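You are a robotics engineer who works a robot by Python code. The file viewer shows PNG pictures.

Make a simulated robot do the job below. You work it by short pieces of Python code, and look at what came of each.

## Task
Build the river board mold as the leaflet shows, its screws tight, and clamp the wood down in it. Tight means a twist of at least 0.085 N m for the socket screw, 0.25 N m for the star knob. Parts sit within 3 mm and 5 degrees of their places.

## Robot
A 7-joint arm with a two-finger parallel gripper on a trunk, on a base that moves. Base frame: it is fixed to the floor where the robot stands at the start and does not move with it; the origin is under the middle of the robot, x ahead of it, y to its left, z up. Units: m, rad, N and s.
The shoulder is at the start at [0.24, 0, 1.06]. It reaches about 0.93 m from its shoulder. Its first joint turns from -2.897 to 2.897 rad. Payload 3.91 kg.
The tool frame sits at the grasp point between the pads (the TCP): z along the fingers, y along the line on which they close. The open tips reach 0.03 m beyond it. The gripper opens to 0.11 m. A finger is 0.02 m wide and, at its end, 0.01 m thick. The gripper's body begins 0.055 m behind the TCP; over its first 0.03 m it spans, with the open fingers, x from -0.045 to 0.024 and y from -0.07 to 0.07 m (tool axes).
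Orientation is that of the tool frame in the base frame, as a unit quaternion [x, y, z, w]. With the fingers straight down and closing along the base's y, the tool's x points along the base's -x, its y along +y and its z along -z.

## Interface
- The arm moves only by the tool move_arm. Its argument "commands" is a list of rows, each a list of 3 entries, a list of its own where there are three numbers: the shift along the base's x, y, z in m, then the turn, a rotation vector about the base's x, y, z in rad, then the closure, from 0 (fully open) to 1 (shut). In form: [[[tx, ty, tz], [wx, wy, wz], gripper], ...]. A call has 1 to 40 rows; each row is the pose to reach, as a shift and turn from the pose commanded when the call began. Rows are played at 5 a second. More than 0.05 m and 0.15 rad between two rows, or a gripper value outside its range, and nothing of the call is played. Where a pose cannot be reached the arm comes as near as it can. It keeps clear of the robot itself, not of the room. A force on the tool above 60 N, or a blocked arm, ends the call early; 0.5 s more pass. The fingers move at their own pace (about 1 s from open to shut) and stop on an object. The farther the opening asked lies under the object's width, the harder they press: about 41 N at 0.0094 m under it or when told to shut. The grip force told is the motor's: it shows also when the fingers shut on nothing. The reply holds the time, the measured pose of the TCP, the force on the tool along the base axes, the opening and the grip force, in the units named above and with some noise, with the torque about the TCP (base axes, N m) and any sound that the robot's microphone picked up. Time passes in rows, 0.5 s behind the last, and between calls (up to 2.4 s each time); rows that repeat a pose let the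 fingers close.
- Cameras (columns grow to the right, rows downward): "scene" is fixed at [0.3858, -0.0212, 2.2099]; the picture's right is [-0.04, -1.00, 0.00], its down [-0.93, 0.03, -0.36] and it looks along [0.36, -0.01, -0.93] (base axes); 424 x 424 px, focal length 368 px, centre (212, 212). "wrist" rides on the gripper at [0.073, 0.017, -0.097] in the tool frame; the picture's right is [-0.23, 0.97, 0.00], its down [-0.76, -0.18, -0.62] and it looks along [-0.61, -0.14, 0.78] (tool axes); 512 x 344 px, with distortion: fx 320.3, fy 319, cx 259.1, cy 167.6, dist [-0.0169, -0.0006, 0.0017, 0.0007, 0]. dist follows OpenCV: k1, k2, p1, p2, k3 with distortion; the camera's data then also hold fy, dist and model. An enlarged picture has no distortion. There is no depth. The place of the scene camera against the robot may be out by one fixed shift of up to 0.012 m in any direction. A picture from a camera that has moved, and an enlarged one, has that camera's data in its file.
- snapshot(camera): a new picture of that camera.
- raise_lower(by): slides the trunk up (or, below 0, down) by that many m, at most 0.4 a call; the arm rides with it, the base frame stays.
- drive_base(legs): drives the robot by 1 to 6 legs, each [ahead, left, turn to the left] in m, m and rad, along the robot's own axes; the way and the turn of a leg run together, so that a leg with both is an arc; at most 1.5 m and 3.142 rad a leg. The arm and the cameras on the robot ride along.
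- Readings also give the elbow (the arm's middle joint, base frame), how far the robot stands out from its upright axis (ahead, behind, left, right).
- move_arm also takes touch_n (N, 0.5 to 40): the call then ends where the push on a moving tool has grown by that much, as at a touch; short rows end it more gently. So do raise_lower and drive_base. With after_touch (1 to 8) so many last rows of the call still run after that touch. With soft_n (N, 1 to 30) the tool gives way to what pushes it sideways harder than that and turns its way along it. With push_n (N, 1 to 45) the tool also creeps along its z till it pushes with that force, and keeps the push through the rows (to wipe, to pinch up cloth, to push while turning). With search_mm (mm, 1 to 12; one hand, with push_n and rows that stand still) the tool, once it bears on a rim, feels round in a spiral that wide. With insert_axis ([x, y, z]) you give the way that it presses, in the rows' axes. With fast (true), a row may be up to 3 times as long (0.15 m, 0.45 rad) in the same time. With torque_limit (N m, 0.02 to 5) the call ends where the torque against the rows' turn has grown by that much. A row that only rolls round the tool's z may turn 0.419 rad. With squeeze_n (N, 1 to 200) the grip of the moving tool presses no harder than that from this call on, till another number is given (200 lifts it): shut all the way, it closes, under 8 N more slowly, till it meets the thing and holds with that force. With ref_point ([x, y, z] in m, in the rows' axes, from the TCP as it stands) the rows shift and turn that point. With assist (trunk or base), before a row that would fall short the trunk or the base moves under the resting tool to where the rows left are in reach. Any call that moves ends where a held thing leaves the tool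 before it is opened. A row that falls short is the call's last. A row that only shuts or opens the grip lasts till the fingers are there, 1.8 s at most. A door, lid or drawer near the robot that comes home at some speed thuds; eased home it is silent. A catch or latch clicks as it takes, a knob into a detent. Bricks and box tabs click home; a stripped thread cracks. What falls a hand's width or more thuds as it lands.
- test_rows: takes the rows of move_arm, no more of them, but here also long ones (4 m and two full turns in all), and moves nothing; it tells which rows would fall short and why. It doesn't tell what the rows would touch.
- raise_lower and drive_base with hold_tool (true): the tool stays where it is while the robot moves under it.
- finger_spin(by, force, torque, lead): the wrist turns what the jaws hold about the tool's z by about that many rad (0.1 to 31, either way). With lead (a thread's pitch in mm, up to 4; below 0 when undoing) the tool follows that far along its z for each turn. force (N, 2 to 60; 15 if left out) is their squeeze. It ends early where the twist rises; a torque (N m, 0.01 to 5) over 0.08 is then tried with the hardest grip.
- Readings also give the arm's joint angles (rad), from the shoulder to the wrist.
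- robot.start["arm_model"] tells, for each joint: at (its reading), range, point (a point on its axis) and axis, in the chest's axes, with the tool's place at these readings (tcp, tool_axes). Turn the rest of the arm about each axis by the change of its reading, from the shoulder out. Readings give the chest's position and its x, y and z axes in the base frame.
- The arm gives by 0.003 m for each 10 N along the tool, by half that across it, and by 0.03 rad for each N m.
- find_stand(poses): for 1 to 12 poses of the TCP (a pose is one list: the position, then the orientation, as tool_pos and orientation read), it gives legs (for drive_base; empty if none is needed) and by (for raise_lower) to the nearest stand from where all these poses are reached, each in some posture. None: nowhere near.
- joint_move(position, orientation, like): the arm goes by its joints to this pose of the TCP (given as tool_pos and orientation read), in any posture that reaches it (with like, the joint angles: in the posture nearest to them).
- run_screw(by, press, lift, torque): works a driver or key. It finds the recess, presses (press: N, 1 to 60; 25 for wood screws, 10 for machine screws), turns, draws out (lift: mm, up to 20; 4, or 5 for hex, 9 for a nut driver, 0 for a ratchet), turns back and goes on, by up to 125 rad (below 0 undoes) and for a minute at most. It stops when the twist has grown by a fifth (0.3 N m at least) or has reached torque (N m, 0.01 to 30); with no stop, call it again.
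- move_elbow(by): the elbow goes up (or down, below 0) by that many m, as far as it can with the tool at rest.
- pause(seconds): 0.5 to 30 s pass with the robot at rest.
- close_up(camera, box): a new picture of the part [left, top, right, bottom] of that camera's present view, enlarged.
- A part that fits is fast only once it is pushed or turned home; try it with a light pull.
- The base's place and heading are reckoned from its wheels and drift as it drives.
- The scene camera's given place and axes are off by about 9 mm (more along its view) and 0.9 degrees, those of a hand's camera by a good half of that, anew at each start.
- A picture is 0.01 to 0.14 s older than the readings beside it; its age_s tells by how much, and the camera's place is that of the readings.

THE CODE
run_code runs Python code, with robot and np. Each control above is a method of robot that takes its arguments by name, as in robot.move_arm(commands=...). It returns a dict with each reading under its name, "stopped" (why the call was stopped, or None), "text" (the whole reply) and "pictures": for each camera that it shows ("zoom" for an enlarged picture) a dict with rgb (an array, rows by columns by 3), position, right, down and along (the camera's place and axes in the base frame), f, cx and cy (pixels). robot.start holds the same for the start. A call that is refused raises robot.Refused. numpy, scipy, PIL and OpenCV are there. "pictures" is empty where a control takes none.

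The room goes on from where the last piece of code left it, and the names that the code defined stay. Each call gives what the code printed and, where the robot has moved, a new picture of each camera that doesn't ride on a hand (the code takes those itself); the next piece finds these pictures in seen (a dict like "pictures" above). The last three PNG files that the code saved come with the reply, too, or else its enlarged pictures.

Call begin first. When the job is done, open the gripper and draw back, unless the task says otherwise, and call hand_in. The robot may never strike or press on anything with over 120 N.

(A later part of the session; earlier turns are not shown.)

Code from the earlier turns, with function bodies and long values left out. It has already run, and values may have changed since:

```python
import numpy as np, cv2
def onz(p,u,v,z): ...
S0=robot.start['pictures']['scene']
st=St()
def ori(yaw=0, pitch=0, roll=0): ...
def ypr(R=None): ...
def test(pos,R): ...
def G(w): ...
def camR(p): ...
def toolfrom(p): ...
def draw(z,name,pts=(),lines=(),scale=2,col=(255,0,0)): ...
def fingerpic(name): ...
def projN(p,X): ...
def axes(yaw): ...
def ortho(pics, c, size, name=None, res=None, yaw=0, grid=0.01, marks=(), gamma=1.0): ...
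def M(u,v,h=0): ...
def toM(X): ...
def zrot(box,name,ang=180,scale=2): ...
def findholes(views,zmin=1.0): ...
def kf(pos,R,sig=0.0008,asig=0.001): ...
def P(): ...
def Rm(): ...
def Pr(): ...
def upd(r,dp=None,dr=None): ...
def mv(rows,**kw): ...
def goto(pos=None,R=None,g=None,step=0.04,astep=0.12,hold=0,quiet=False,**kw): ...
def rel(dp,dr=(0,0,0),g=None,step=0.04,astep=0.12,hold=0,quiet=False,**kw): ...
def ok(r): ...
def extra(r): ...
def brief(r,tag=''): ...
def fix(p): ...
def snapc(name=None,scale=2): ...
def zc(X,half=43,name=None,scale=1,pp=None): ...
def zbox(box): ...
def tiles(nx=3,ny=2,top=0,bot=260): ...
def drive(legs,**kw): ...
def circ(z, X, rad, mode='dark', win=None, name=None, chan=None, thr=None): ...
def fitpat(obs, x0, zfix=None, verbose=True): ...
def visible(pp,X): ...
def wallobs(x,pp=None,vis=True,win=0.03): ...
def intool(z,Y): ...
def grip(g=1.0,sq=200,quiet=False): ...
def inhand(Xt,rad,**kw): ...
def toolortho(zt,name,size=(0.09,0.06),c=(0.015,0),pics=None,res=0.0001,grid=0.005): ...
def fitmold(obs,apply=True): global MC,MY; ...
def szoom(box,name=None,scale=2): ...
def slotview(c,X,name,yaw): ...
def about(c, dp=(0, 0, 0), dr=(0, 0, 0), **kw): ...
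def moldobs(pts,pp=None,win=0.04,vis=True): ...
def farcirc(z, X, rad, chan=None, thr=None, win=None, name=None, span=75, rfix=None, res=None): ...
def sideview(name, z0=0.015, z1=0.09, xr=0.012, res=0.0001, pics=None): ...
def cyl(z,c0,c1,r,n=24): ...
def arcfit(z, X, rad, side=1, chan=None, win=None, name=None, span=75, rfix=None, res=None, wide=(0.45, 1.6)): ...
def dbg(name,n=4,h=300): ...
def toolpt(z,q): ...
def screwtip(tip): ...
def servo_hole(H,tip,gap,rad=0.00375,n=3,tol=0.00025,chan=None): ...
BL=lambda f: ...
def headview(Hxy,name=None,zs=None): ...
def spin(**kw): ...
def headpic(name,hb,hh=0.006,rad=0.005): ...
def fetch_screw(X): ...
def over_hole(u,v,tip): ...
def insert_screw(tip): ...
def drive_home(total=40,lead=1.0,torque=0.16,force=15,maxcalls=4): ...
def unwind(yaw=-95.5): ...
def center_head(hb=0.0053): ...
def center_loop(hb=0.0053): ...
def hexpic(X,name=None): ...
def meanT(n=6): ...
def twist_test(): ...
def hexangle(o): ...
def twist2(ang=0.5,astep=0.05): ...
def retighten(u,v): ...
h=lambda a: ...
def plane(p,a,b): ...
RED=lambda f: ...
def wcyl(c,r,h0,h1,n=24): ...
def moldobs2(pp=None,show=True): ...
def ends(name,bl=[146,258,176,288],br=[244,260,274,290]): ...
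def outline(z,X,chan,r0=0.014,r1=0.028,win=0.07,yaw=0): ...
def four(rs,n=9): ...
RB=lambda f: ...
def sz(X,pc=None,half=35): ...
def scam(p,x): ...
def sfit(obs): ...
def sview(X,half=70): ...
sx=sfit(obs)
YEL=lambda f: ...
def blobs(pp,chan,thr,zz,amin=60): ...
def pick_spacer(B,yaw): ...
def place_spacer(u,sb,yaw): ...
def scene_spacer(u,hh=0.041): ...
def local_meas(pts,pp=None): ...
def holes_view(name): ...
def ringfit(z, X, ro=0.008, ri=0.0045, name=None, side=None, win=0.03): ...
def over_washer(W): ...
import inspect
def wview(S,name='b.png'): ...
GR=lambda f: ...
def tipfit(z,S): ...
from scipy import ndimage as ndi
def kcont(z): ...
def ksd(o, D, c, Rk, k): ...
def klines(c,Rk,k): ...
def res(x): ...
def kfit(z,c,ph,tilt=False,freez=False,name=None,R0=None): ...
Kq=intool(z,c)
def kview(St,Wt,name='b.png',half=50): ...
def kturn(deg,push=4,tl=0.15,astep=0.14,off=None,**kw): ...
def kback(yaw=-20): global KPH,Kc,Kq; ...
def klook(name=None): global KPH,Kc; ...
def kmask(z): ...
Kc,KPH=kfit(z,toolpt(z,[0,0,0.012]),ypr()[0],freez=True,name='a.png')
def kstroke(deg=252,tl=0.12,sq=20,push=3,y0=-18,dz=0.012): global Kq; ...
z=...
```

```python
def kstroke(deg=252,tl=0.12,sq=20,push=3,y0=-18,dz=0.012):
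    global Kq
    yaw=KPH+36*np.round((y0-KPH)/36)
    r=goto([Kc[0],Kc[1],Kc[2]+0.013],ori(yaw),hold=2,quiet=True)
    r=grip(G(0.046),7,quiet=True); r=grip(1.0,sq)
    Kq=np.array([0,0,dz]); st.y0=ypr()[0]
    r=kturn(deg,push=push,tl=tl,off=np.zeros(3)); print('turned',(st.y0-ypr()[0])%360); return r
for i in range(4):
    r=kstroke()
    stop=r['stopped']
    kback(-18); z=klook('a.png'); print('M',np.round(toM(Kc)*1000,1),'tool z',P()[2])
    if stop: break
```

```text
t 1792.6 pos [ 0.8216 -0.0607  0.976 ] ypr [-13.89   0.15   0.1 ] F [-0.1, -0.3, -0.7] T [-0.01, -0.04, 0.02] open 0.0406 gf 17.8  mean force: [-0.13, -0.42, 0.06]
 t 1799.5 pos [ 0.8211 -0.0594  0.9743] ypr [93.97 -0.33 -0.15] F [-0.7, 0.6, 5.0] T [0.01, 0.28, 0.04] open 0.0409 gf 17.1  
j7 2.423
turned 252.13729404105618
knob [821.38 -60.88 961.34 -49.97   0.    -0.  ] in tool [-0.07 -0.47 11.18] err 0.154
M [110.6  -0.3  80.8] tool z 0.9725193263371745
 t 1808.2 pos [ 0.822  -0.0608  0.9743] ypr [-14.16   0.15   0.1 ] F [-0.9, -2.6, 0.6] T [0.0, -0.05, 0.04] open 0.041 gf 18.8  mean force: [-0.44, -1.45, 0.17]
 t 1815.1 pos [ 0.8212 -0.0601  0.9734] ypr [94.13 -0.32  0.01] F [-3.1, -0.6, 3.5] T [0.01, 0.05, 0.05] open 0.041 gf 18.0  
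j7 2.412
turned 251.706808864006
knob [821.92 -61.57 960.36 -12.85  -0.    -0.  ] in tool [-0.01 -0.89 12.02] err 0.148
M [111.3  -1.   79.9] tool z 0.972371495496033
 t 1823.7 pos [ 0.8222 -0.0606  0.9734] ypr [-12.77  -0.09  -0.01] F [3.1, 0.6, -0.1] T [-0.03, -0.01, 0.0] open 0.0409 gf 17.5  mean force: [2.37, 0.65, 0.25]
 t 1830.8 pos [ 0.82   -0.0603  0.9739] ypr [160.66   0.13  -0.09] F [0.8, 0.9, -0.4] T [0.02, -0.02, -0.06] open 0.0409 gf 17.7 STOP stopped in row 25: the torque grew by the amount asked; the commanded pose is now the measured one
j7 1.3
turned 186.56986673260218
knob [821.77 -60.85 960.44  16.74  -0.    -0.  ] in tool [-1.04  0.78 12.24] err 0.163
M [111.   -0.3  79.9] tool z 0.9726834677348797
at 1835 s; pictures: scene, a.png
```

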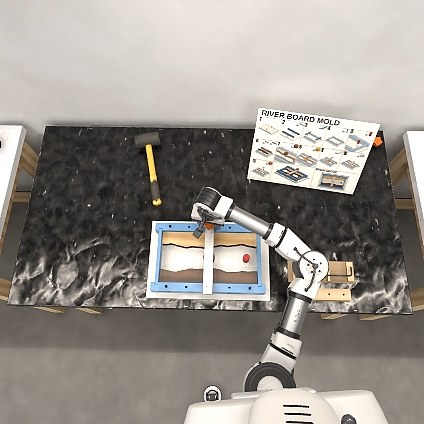

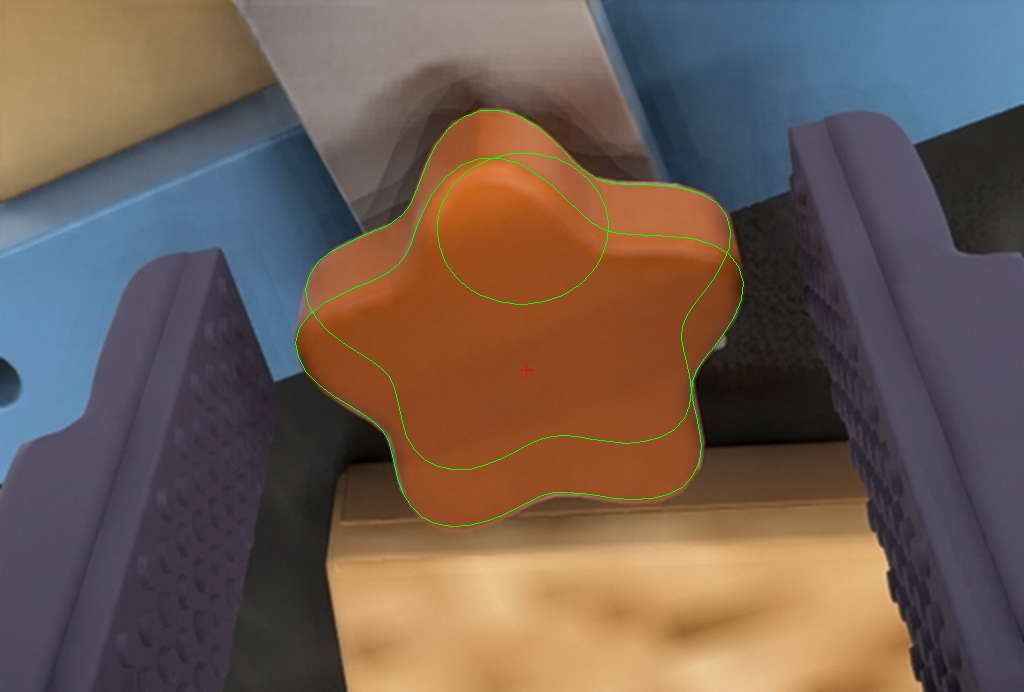

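```python
KF=Kc.copy(); KFPH=KPH
r=rel([0,0,0.10],step=0.02)
r=goto([0.62,-0.25,1.12],ori(-90),quiet=True)
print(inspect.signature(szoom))
s=szoom([330,95,424,189],'a.png')
for nm,px,py,hh in[('knob',378,141,0.005),('leaf TR',378,125,0.24),('leaf BR',354,195,-0.02),('table BR',394,130,-0.021),('table FR',413,313,-0.021),('next table',405,131,-0.021)]:
    print(nm,np.round(M(*onz(scam(S0,sx),px,py,hh)),3))
print(st.r['robot x, y, heading'],st.r['chest position'],{k:v for k,v in st.r.items() if 'out' in k})
```

```text
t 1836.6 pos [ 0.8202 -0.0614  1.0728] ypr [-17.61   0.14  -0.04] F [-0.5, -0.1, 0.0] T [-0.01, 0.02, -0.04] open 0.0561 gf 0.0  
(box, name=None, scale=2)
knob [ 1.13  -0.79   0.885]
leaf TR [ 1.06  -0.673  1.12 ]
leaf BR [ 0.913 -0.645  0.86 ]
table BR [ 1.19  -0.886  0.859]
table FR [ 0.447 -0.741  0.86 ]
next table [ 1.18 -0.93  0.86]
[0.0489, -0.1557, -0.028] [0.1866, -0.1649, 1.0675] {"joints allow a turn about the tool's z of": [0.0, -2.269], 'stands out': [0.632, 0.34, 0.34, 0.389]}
at 1839 s; pictures: scene, a.png
```

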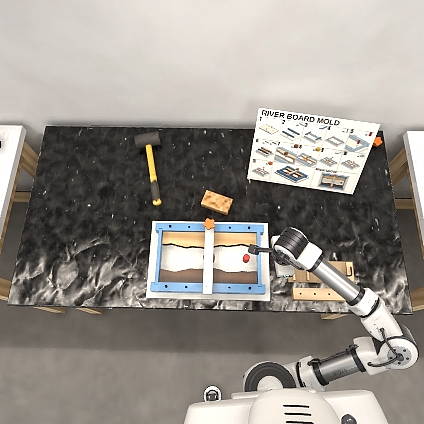

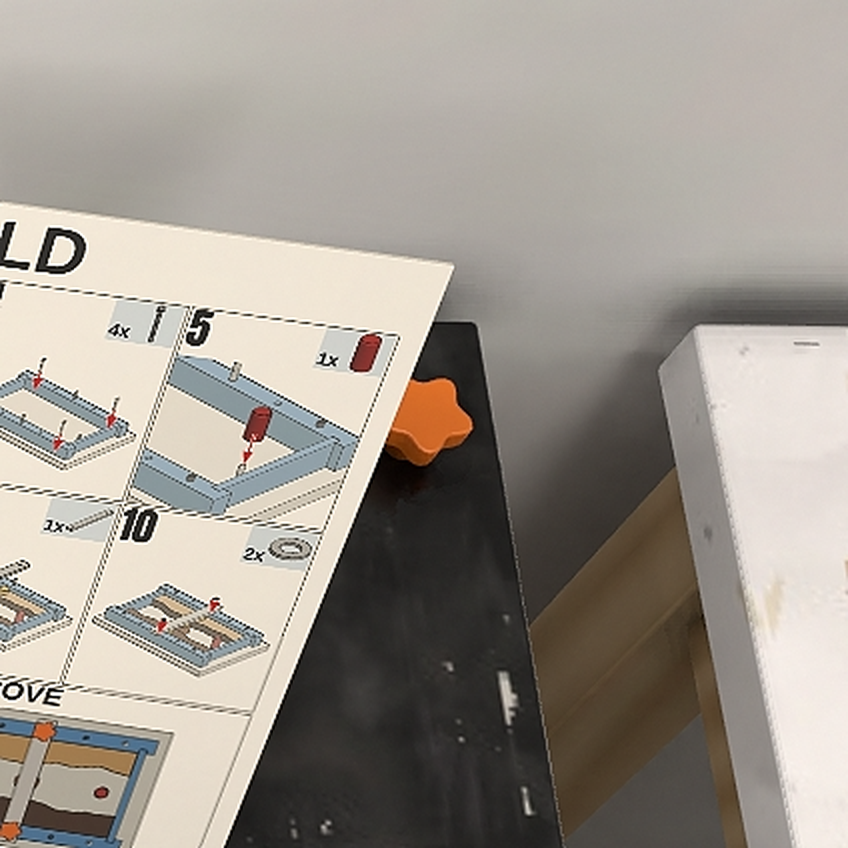

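```python
r=goto([0.55,-0.40,1.2],ori(-105,35),hold=2)
pp=snapc('a.png')
K2=np.array([1.13,-0.79,0.886])
for lean in(-20,-30,-40):
    Rr=ori(-180,lean); print(lean,robot.find_stand(poses=[list(K2)+list(Rr.as_quat()),list(K2+[-0.03,0,0.08])+list(Rr.as_quat())])['text'])
```

```text
t 1840.4 pos [ 0.5969 -0.2968  1.1461] ypr [-94.44  11.42  -1.19] F [0.1, 0.3, 0.0] T [-0.01, 0.03, 0.02] open 0.0561 gf 0.2  out of reach, approached as far as the arm can: row 3 (row 3: the arm would meet the robot's body; short by 0.032 m and 0.122 rad)
-20 legs: [[0.225, -0.225, 0.0], [0.0, 0.0, -0.262]]
by: 0.0
-30 legs: [[0.225, -0.225, 0.0], [0.0, 0.0, -0.262]]
by: 0.0
-40 legs: [[0.225, -0.225, 0.0], [0.0, 0.0, -0.262]]
by: 0.0
at 1840 s; pictures: scene, a.png
```

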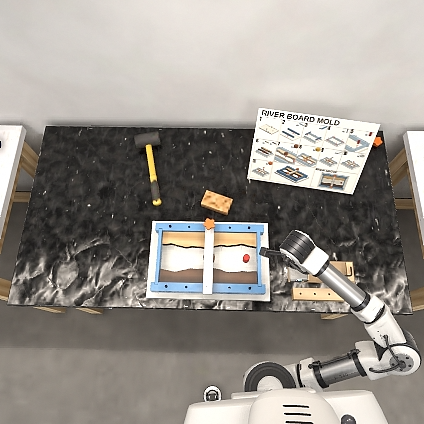

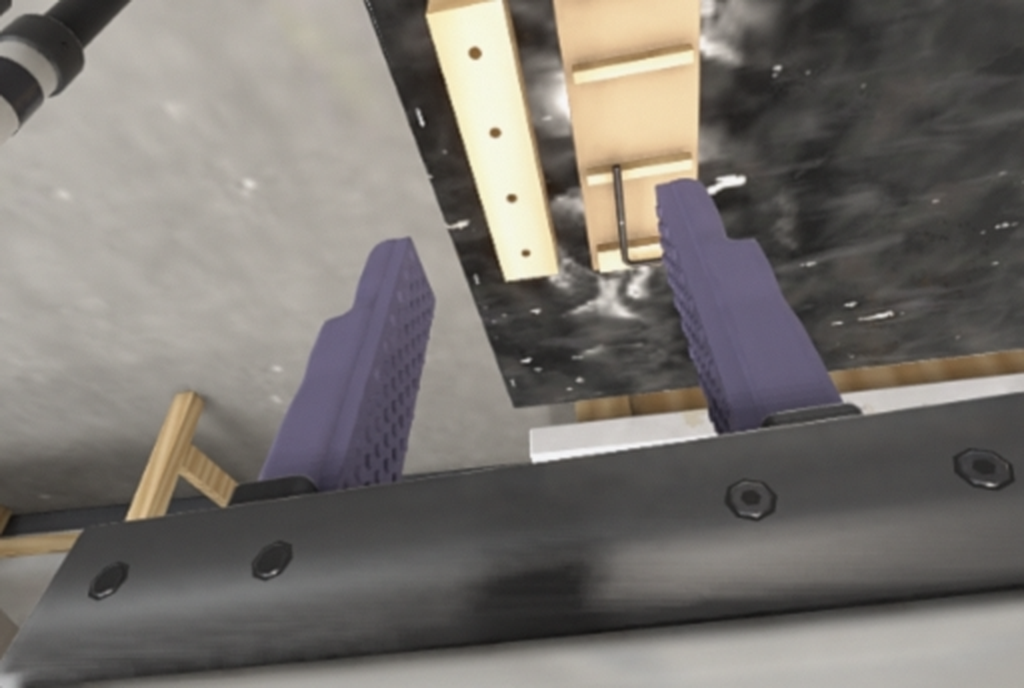

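```python
fl=[pp]
for pos,o in[([0.68,-0.50,1.08],(-115,35)),([0.66,-0.52,1.1],(-105,45)),([0.7,-0.45,1.05],(-120,40))]:
    print(pos,o,test(pos,ori(*o)))
r=goto([0.68,-0.45,1.08],ori(-100,11),quiet=True)
r=goto([0.68,-0.50,1.08],ori(-115,35),g=G(0.1),hold=2)
pp=snapc('a.png'); fl.append(pp)
print(onz(fl[0],188/2,395/2,0),onz(fl[0],60/2,512/2,0))
```

```text
[0.68, -0.5, 1.08] (-115, 35) would fall short: row 1, 2, 3 (row 1: the arm would meet the robot's body; short by 0.073 m and 0.175 rad; another posture of the arm reaches the last pose; with assist the robot looks for a place from which the rows are in reach)
[0.66, -0.52, 1.1] (-105, 45) would fall short: row 1, 2, 3 (row 1: the arm would meet the robot's body; short by 0.076 m and 0.192 rad; another posture of the arm reaches the last pose; with assist the robot looks for a place from which the rows are in reach)
[0.7, -0.45, 1.05] (-120, 40) would fall short: row 1, 2, 3 (row 1: the arm would meet the robot's body; short by 0.065 m and 0.192 rad; another posture of the arm reaches the last pose; with assist the robot looks for a place from which the rows are in reach)
 t 1844.3 pos [ 0.6806 -0.5004  1.0807] ypr [-115.16   35.02   -0.08] F [1.5, 0.3, -0.5] T [0.01, 0.03, -0.02] open 0.1 gf 0.1  mean force: [-0.01, -0.1, 0.2]
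[-0.9717 -1.5404  0.    ] [-2.1417 -2.105   0.    ]
at 1844 s; pictures: scene, a.png
```

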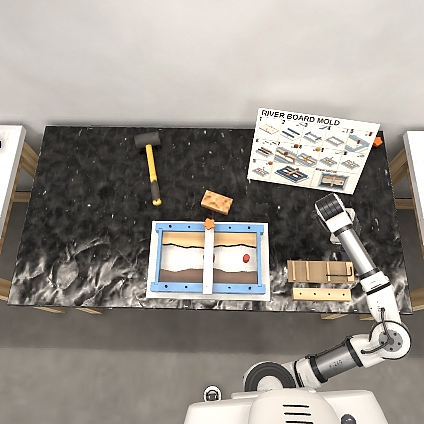

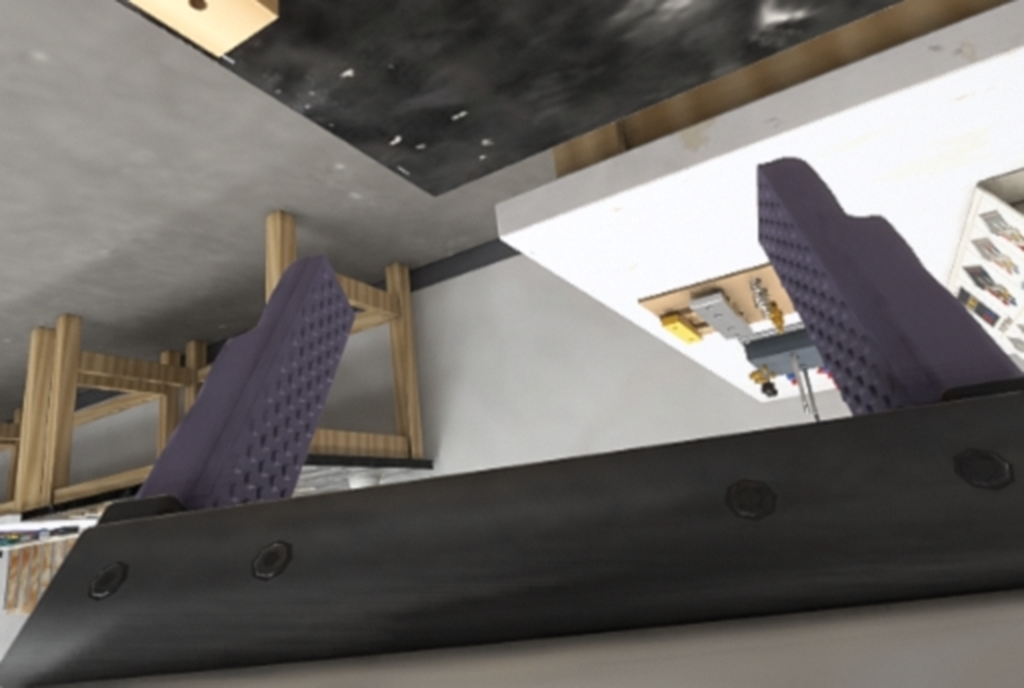

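```python
print('next table corner',onz(pp,498/2,236/2,0.86),'its tray',onz(pp,640/2,300/2,0.86),'our corner',onz(pp,436/2,196/2,0.86))
r=goto([0.68,-0.42,1.08],ori(-100,10),g=G(0.065),quiet=True)
r=goto([0.70,-0.20,1.06],ori(-20,0))
print(st.r['elbow'],st.r['stands out'])
r=drive([[0.04,-0.643,0],[0,0,-0.07]])
```

```text
next table corner [ 0.4359 -0.8341  0.86  ] its tray [ 0.4384 -1.1221  0.86  ] our corner [ 0.4488 -0.7386  0.86  ]
 t 1848.8 pos [ 0.7002 -0.2004  1.059 ] ypr [-20.03  -0.1   -0.02] F [0.1, -0.6, 0.4] T [0.04, 0.01, 0.0] open 0.0646 gf 0.0  
[0.4627, -0.4624, 1.1788] [0.705, 0.34, 0.34, 0.359]
 t 1854.8 pos [ 0.7183 -0.8865  1.0587] ypr [-24.49  -0.11  -0.02] F [1.3, 0.1, -0.7] T [-0.04, -0.01, -0.01] open 0.0646 gf 0.1  
base [0.0692, -0.7952, -0.109] chest [0.2089, -0.8108, 1.0683] elbow [0.462, -1.1281, 1.1765]
at 1855 s; pictures: scene
```

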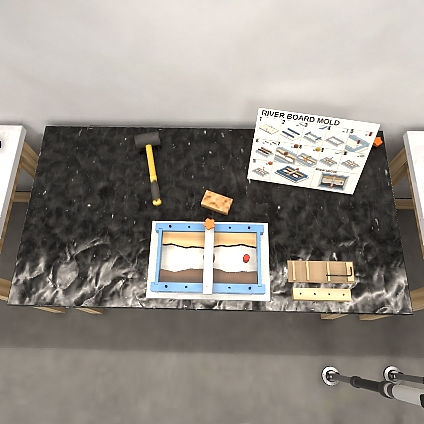

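```python
Rl=ori(-2,30)
print(test([0.88,-0.80,1.0],Rl))
r=goto([0.88,-0.80,1.0],Rl,hold=2); print(st.r['elbow'])
p1=snapc('a.png'); z=zc(K2,80,'b.png',pp=p1,scale=2)
```

```text
every row is in reach
 t 1856.4 pos [ 0.8801 -0.8001  0.9999] ypr [-2.02 30.01  0.05] F [0.3, 0.4, -0.1] T [-0.05, -0.04, 0.03] open 0.0646 gf 0.1  mean force: [1.34, 0.17, -0.6]
[0.5511, -1.0765, 1.1448]
at 1856 s; pictures: scene, a.png, b.png
```

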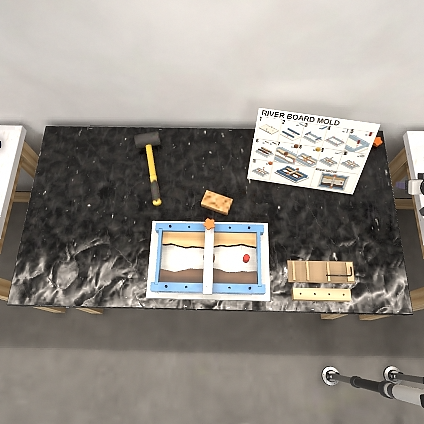

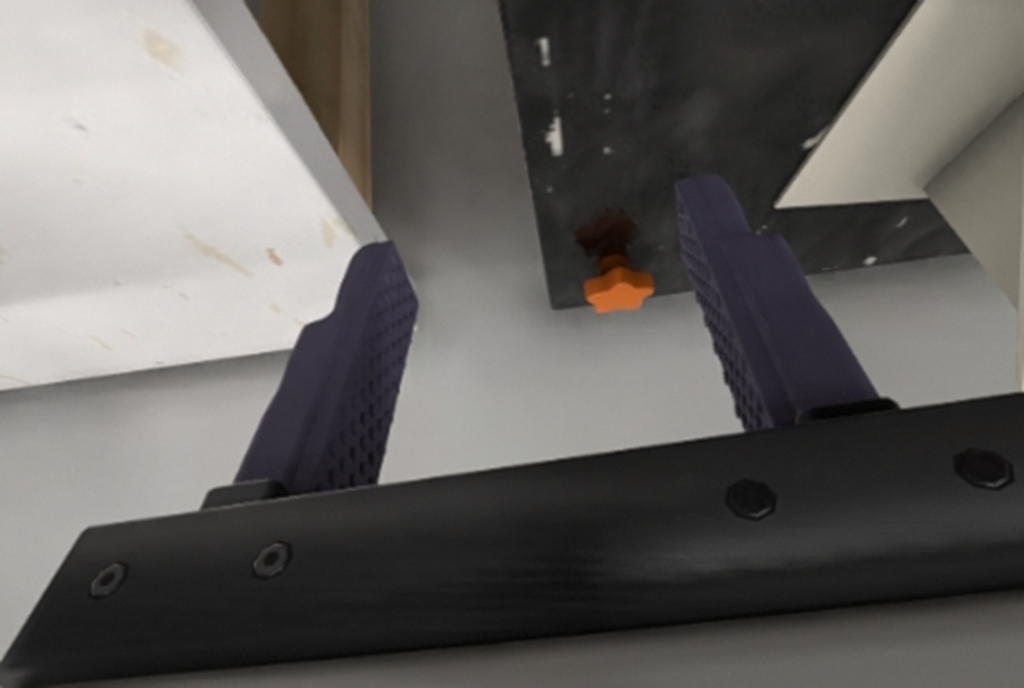

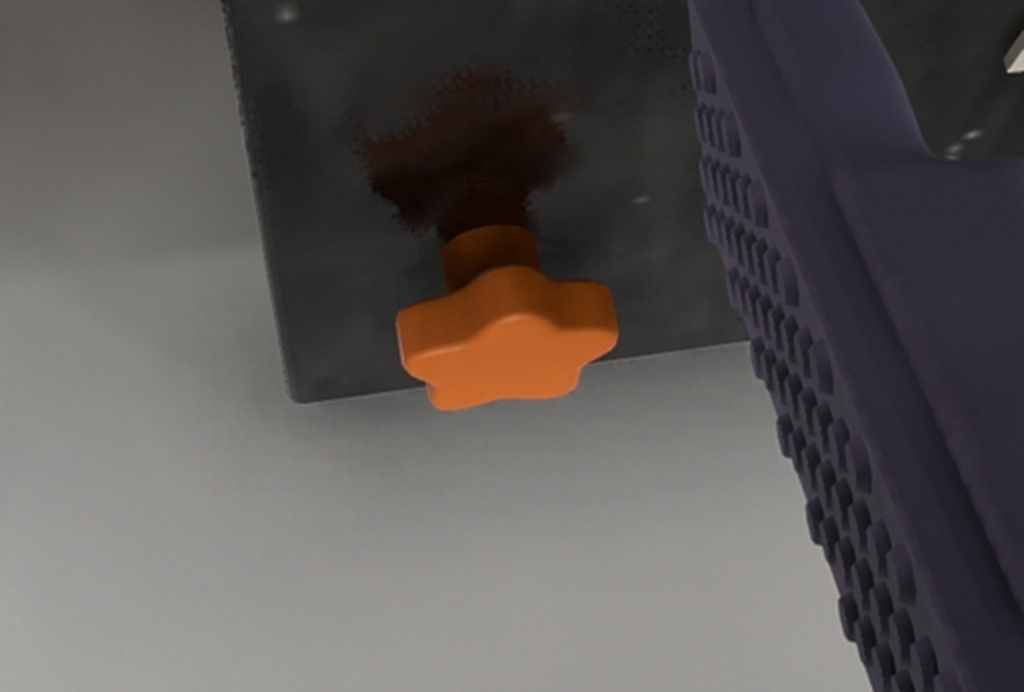

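```python
st.gr=0.7
K2=onz(z,510/2,355/2,0.886); K2,KPH=kfit(z,K2,0,name='a.png')
print('foot',onz(p1,777/2,207/2,0.86),onz(p1,920/2,3/2,0.86),'table corner',onz(p1,552/2,308/2,0.86))
yk=KPH+36*np.round((0-KPH)/36); print(yk)
for lean in(15,20,25,30):
    print(lean,test(K2+[-0.008,0,0.01],ori(yk,lean)))
```

```text
knob [1136.88 -791.12  886.     25.73    0.      0.  ] in tool [-164.52   18.35  226.73] err 0.243
foot [ 1.1094 -0.6922  0.86  ] [ 0.9753 -0.6552  0.86  ] table corner [ 1.1882 -0.8417  0.86  ]
-10.268950655770968
15 would fall short: row 3 (row 3: the arm is stretched; short by 0.041 m and 0.052 rad; no clear posture reaches the last pose from here; it does with the base 0.1 m ahead and 0.0 to the left; with assist the robot looks for a place from which the rows are in reach)
20 would fall short: row 3 (row 3: the arm is stretched; short by 0.028 m and 0.017 rad; no clear posture reaches the last pose from here; it does with the base 0.1 m ahead and 0.0 to the left; it does with the tool turned by [-0.087, -0.524, 0.0] rad about the base axes; with assist the robot looks for a place from which the rows are in reach)
25 would fall short: row 3 (row 3: the arm is stretched; short by 0.013 m and 0.0 rad; no clear posture reaches the last pose from here; it does with the base 0.1 m ahead and 0.0 to the left; it does with the tool turned by [0.262, -0.419, 0.157] rad about the base axes; with assist the robot looks for a place from which the rows are in reach)
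30 every row is in reach
at 1856 s; pictures: scene, a.png
```

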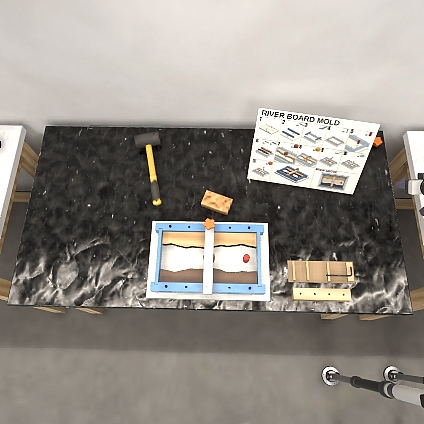

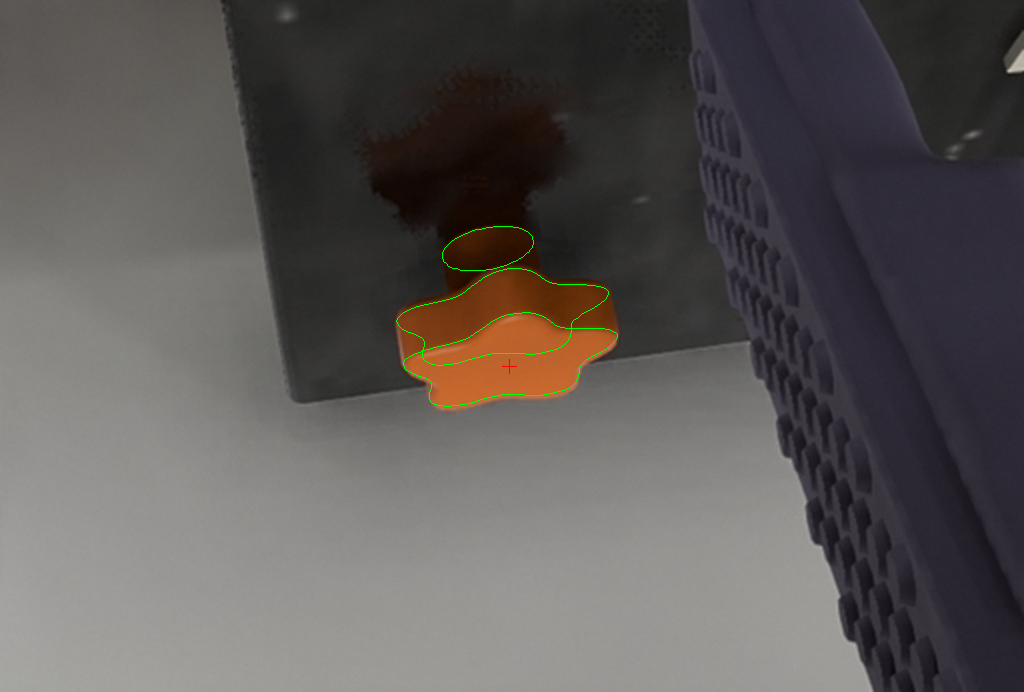

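```python
Rl=ori(yk,33)
def kpose(K,R,back=0,s=-1):
    e=np.array([np.cos(np.radians(yk)),np.sin(np.radians(yk)),0]); return K+s*0.004*e-[0,0,0.0057]-R.apply([0,0,0.019+back])
print(test(kpose(K2,Rl),Rl))
r=goto([0.98,-0.80,0.99],Rl,step=0.02,hold=1,touch_n=6); print(st.r['elbow'])
if ok(r):
    r=goto(kpose(K2,Rl,0.07),Rl,step=0.01,hold=2,touch_n=5); print(st.r['elbow'])
    pp=snapc('b.png'); z=zc(K2,80,pp=pp); K2,KPH=kfit(z,K2,KPH,freez=True,name='a.png')
```

```text
every row is in reach
 t 1860.9 pos [ 0.9798 -0.7997  0.99  ] ypr [-10.22  32.97  -0.04] F [-0.2, 0.3, 0.8] T [0.0, -0.01, -0.04] open 0.0646 gf 0.1  
[0.6013, -1.019, 1.1383]
 t 1866.0 pos [ 1.0844 -0.7817  0.9547] ypr [-10.24  32.97   0.  ] F [-0.4, 0.1, 0.0] T [0.0, 0.02, -0.03] open 0.0646 gf 0.1  mean force: [0.1, -0.07, 0.07]
[0.6527, -0.9266, 1.1061]
knob [1135.57 -790.76  888.34   25.86   -0.     -0.  ] in tool [-7.76  0.29 84.29] err 0.136
at 1866 s; pictures: scene, b.png, a.png
```

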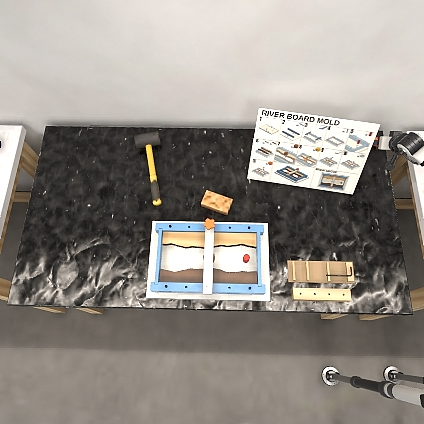

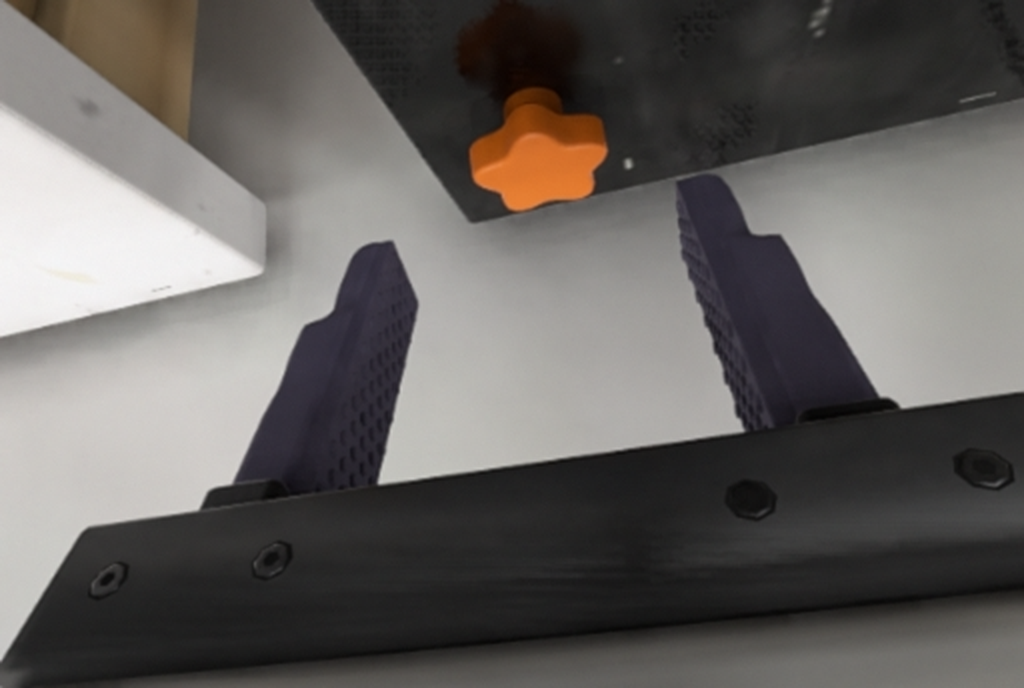

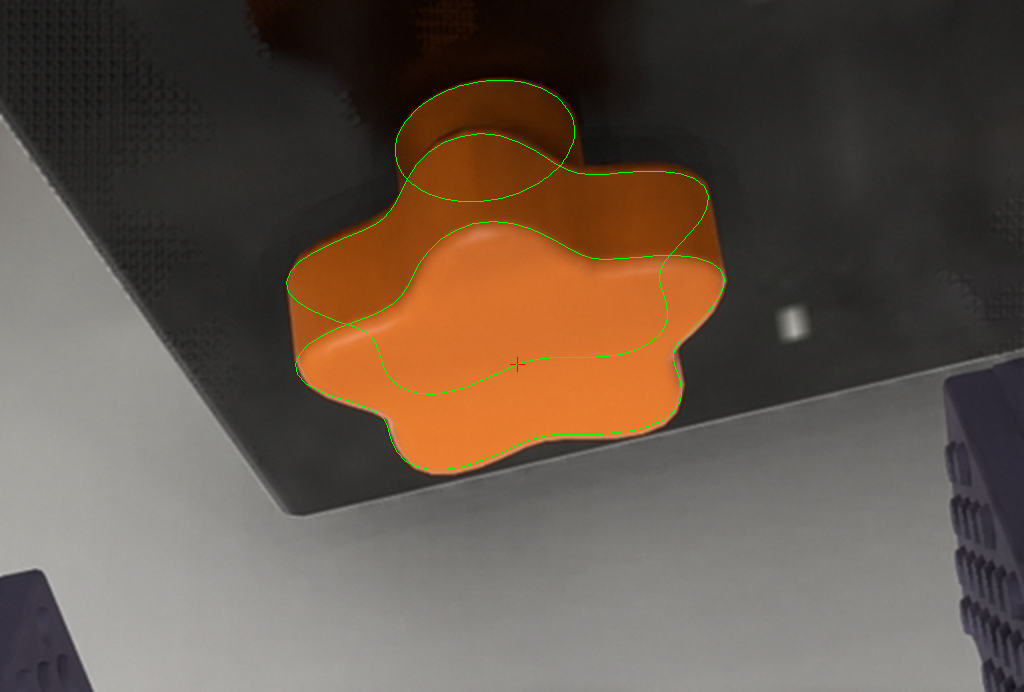

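```python
r=goto(kpose(K2,Rl,0.02),Rl,step=0.005,hold=2,touch_n=3)
z=zc(K2,100); K2,KPH=kfit(z,K2,KPH,freez=True)
if ok(r): r=goto(kpose(K2,Rl,0),Rl,step=0.004,hold=2,touch_n=3)
z=zc(K2,115); K2,KPH=kfit(z,K2,KPH,freez=True,name='a.png'); print(st.r['joint angles'],st.r['elbow'])
```

```text
t 1868.6 pos [ 1.1106 -0.7862  0.915 ] ypr [-10.23  32.98  -0.03] F [0.8, 0.2, -0.4] T [0.02, 0.01, 0.01] open 0.0646 gf 0.0  mean force: [0.08, -0.24, 0.18]
knob [1135.53 -792.29  887.24   25.91   -0.     -0.  ] in tool [-6.49 -1.54 37.2 ] err 0.202
 t 1870.4 pos [ 1.1215 -0.7896  0.8971] ypr [-10.24  32.98  -0.03] F [-0.1, -0.2, -0.2] T [0.01, 0.01, 0.02] open 0.0646 gf 0.2  mean force: [0.09, -0.16, -0.32]
knob [1140.3  -793.42  885.43   26.18    0.     -0.  ] in tool [-9.67 -0.12 20.45] err 0.61
[0.143, 1.585, -1.611, 0.642, -1.869, 1.084, -2.484] [0.6655, -0.8765, 1.0747]
at 1870 s; pictures: scene, a.png
```

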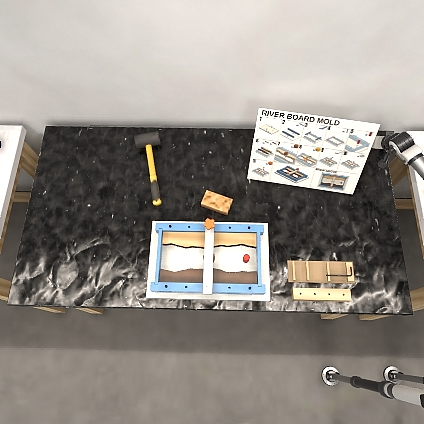

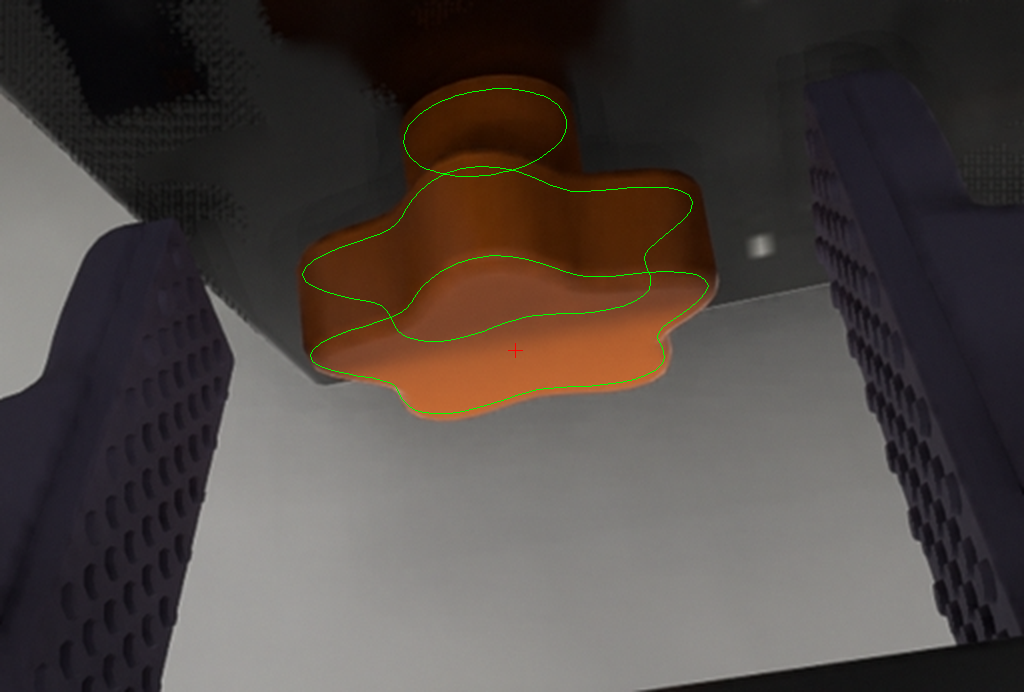

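```python
st.lo=42
def kmask(z):
    f=z['rgb'].astype(float); f=cv2.GaussianBlur(f,(0,0),0.7); m=(f[...,0]-f[...,2]>st.lo*0.7)&(f[...,0]>st.lo)&(f[...,1]<st.gr*f[...,0])
    m=ndi.binary_opening(m,iterations=2); L,n=ndi.label(m); k=np.argmax(ndi.sum(m,L,range(1,n+1)))+1; return ndi.binary_fill_holes(L==k)
st.gr=0.75
K2,KPH=kfit(z,np.array([1.1355,-0.792,0.887]),KPH,freez=True,name='a.png')
print(np.round((kpose(K2,Rl,0)-P())*1000,1))
r=grip(G(0.048),7,quiet=True); r=grip(1.0,7); r=grip(1.0,28)
r=rel([0,0,0.012],step=0.003,hold=3)
z=zc(K2+[0,0,0.012],115); c,ph=kfit(z,K2+[0,0,0.012],KPH,freez=True,tilt=True,name='b.png'); Kq2=intool(z,c)
```

```text
knob [1134.62 -791.61  887.63   25.81   -0.     -0.01] in tool [-5.91  0.65 15.39] err 0.223
[-0.9  0.8  0.5]
 t 1874.8 pos [ 1.1215 -0.7901  0.8973] ypr [-10.25  32.93   0.02] F [0.5, -0.8, 0.4] T [-0.04, 0.01, -0.02] open 0.0412 gf 8.6  mean force: [0.06, -0.07, -0.07]
 t 1875.7 pos [ 1.1216 -0.7903  0.8974] ypr [-10.22  32.92   0.01] F [-0.5, -0.8, -0.2] T [0.0, -0.02, -0.02] open 0.0407 gf 23.1  mean force: [-0.07, 0.0, 0.18]
 t 1877.2 pos [ 1.1216 -0.79    0.9095] ypr [-10.19  32.92  -0.03] F [0.0, -0.4, -0.8] T [-0.02, 0.0, -0.01] open 0.0407 gf 22.6  mean force: [-0.25, -0.15, -0.25]
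knob [1134.64 -792.45  899.57   27.48    0.25   -1.46] in tool [-5.38 -0.08 15.81] err 0.192
at 1877 s; pictures: scene, a.png, b.png
```

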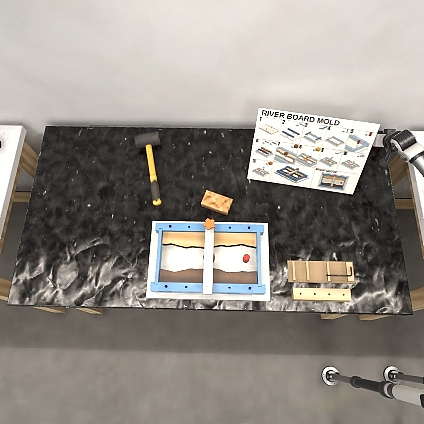

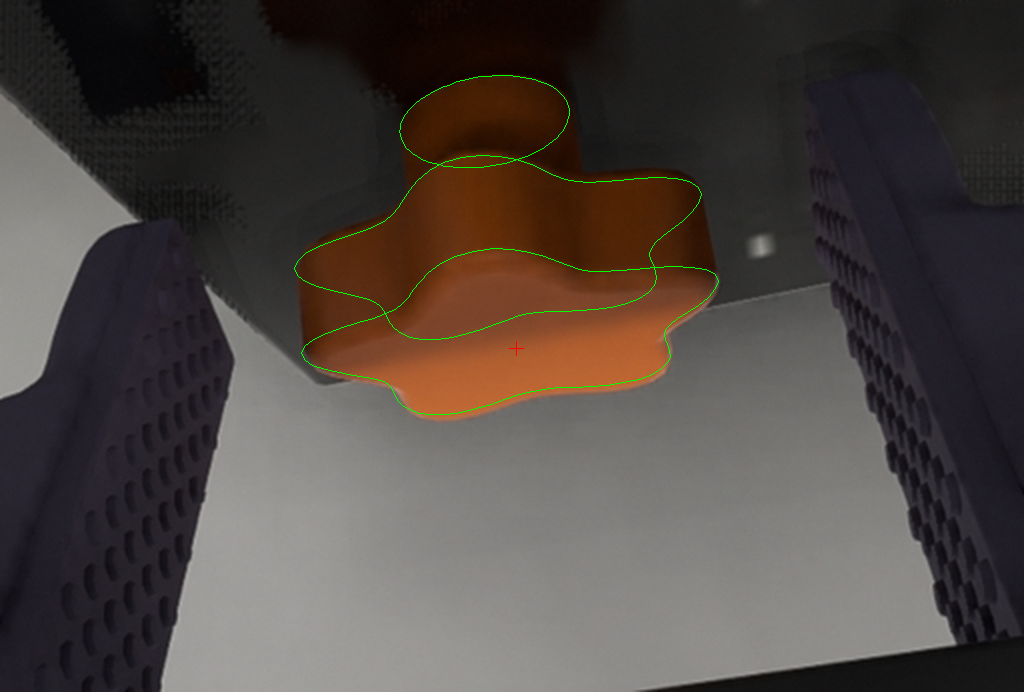

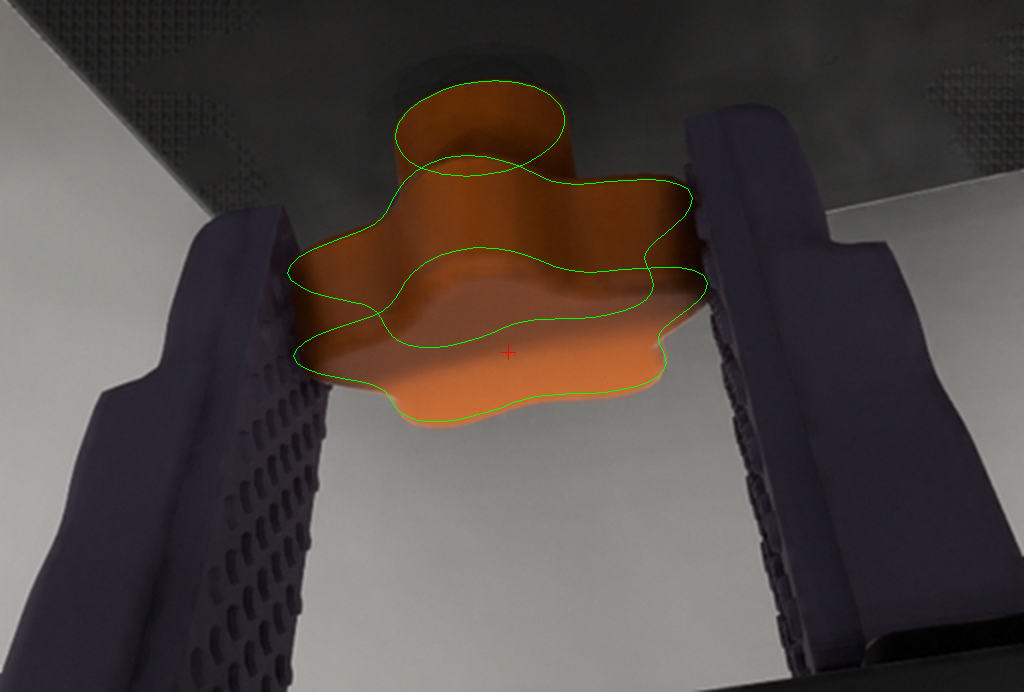

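```python
r=goto([1.06,-0.785,0.96],Rl,step=0.012,quiet=True)
if ok(r): r=goto([0.86,-0.77,0.96],Rl,step=0.02)
print(test([0.77,-0.67,0.93],Rl),st.r['elbow'])
if ok(r): r=goto([0.77,-0.67,0.93],Rl,step=0.015,hold=2); print(st.r['elbow'])
pp=snapc('a.png')
```

```text
t 1881.7 pos [ 0.8602 -0.77    0.9603] ypr [-10.27  33.04  -0.02] F [0.8, 0.0, -0.6] T [0.01, 0.02, -0.01] open 0.0407 gf 23.1  
every row is in reach [0.5698, -1.0643, 1.1331]
 t 1884.3 pos [ 0.7707 -0.6706  0.9303] ypr [-10.24  33.     0.01] F [0.1, -0.5, -0.5] T [-0.02, 0.03, -0.02] open 0.0407 gf 23.4  mean force: [-0.64, 0.14, -0.57]
[0.6155, -1.0098, 1.1228]
at 1884 s; pictures: scene, a.png
```

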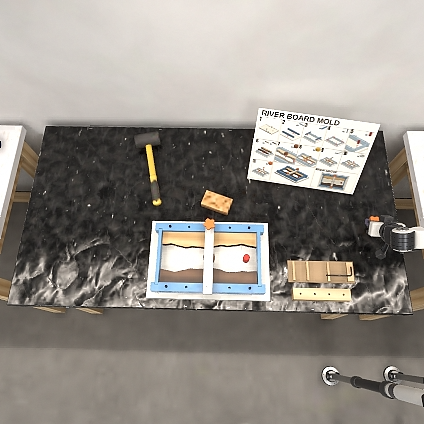

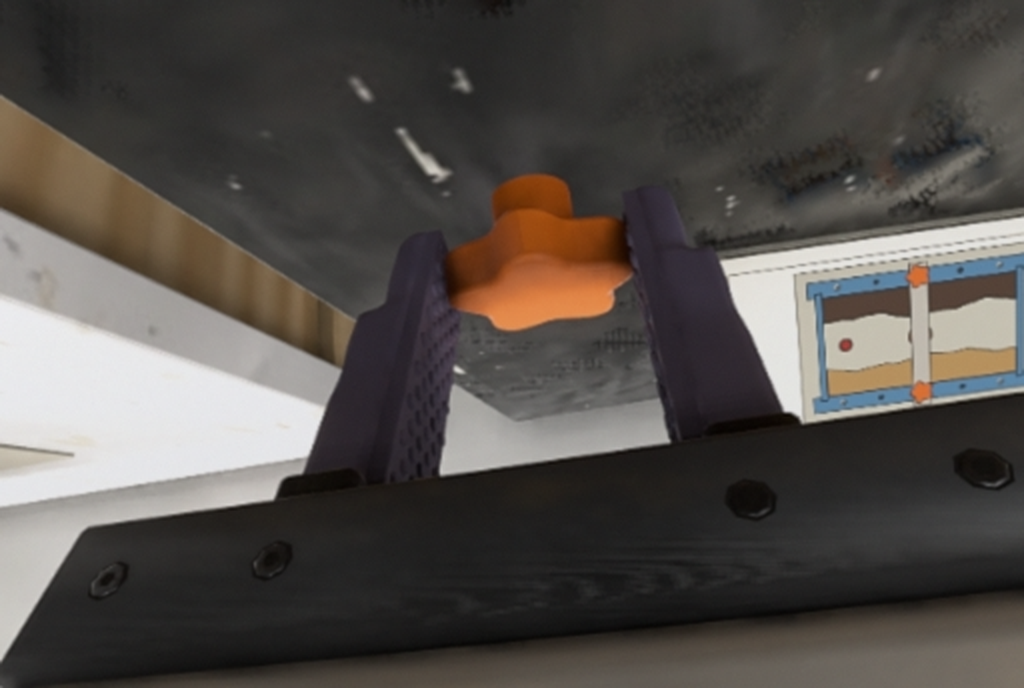

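```python
c=toolpt(pp,Kq2); z=zc(c,115,pp=pp); c,ph=kfit(z,c,KPH,freez=True,tilt=True,name='b.png'); brief(st.r)
```

```text
knob [ 784.36 -672.61  920.04   26.27   -0.31   -0.74] in tool [-5.5   0.2  16.41] err 0.284
 t 1884.3 pos [ 0.771  -0.6704  0.9308] ypr [-10.25  33.05   0.04] F [0.1, -0.5, -0.5] T [-0.02, 0.03, -0.02] open 0.0407 gf 23.4  mean force: [-0.64, 0.14, -0.57]
at 1884 s; pictures: b.png
```

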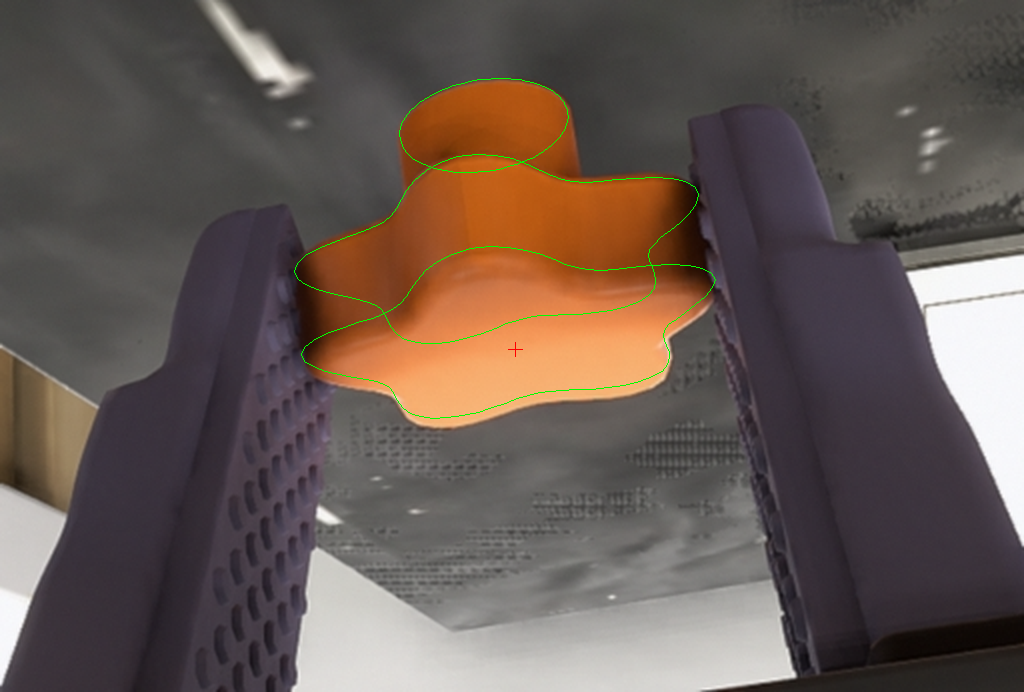

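```python
r=goto([P()[0],P()[1],0.905],step=0.005,hold=1,touch_n=3)
if ok(r): r=rel([0,0,-0.014],step=0.001,hold=1,touch_n=2)
K2=toolpt(snapc(),Kq2); print(K2)
if r['stopped']:
    r=grip(G(0.062),7)
    r=rel(Rm().apply([0,0,-0.04])+[0,0,0.03],step=0.01,quiet=True)
    yk=KPH-36-36; yk=KPH+72*np.round((-40-KPH)/72); print(yk)
    r=goto([K2[0],K2[1],0.97],ori(yk),hold=2); print(st.r['elbow'],st.r['joint angles'])
    st.gr=0.85; st.lo=70
    z=zc(K2,85); K2,KPH=kfit(z,np.r_[K2[:2],0.887],KPH,name='a.png')
```

```text
t 1886.1 pos [ 0.7708 -0.6705  0.9046] ypr [-10.23  33.04   0.03] F [-0.5, 0.0, -0.7] T [-0.01, 0.0, -0.02] open 0.0407 gf 23.1  
 t 1888.4 pos [ 0.7692 -0.6705  0.896 ] ypr [-10.18  33.01   0.02] F [-0.8, 0.3, 0.6] T [-0.02, -0.01, 0.0] open 0.0407 gf 22.5 STOP stopped in row 9: the force on the tool changed by as much as was asked; the commanded pose now lies on the row's line, as far along as the tool got
[ 0.7828 -0.6729  0.8868]
 t 1889.3 pos [ 0.7699 -0.6705  0.8971] ypr [-10.29  33.07   0.05] F [0.4, -0.8, 1.0] T [-0.04, 0.03, -0.04] open 0.062 gf 0.0  mean force: [0.19, 0.07, 0.34]
-46.18723046197546
 t 1893.5 pos [ 0.7827 -0.6733  0.9699] ypr [-46.35  -0.03   0.08] F [0.2, 0.8, -0.2] T [-0.02, -0.04, -0.01] open 0.062 gf 0.1  mean force: [-0.15, -0.12, -0.39]
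[0.6233, -0.9931, 1.1165] [0.487, 1.672, -1.396, 1.782, -1.433, 1.716, -1.124]
knob [ 783.71 -672.97  887.     26.14   -0.     -0.  ] in tool [-0.68  0.22 82.76] err 0.081
at 1894 s; pictures: scene, a.png
```

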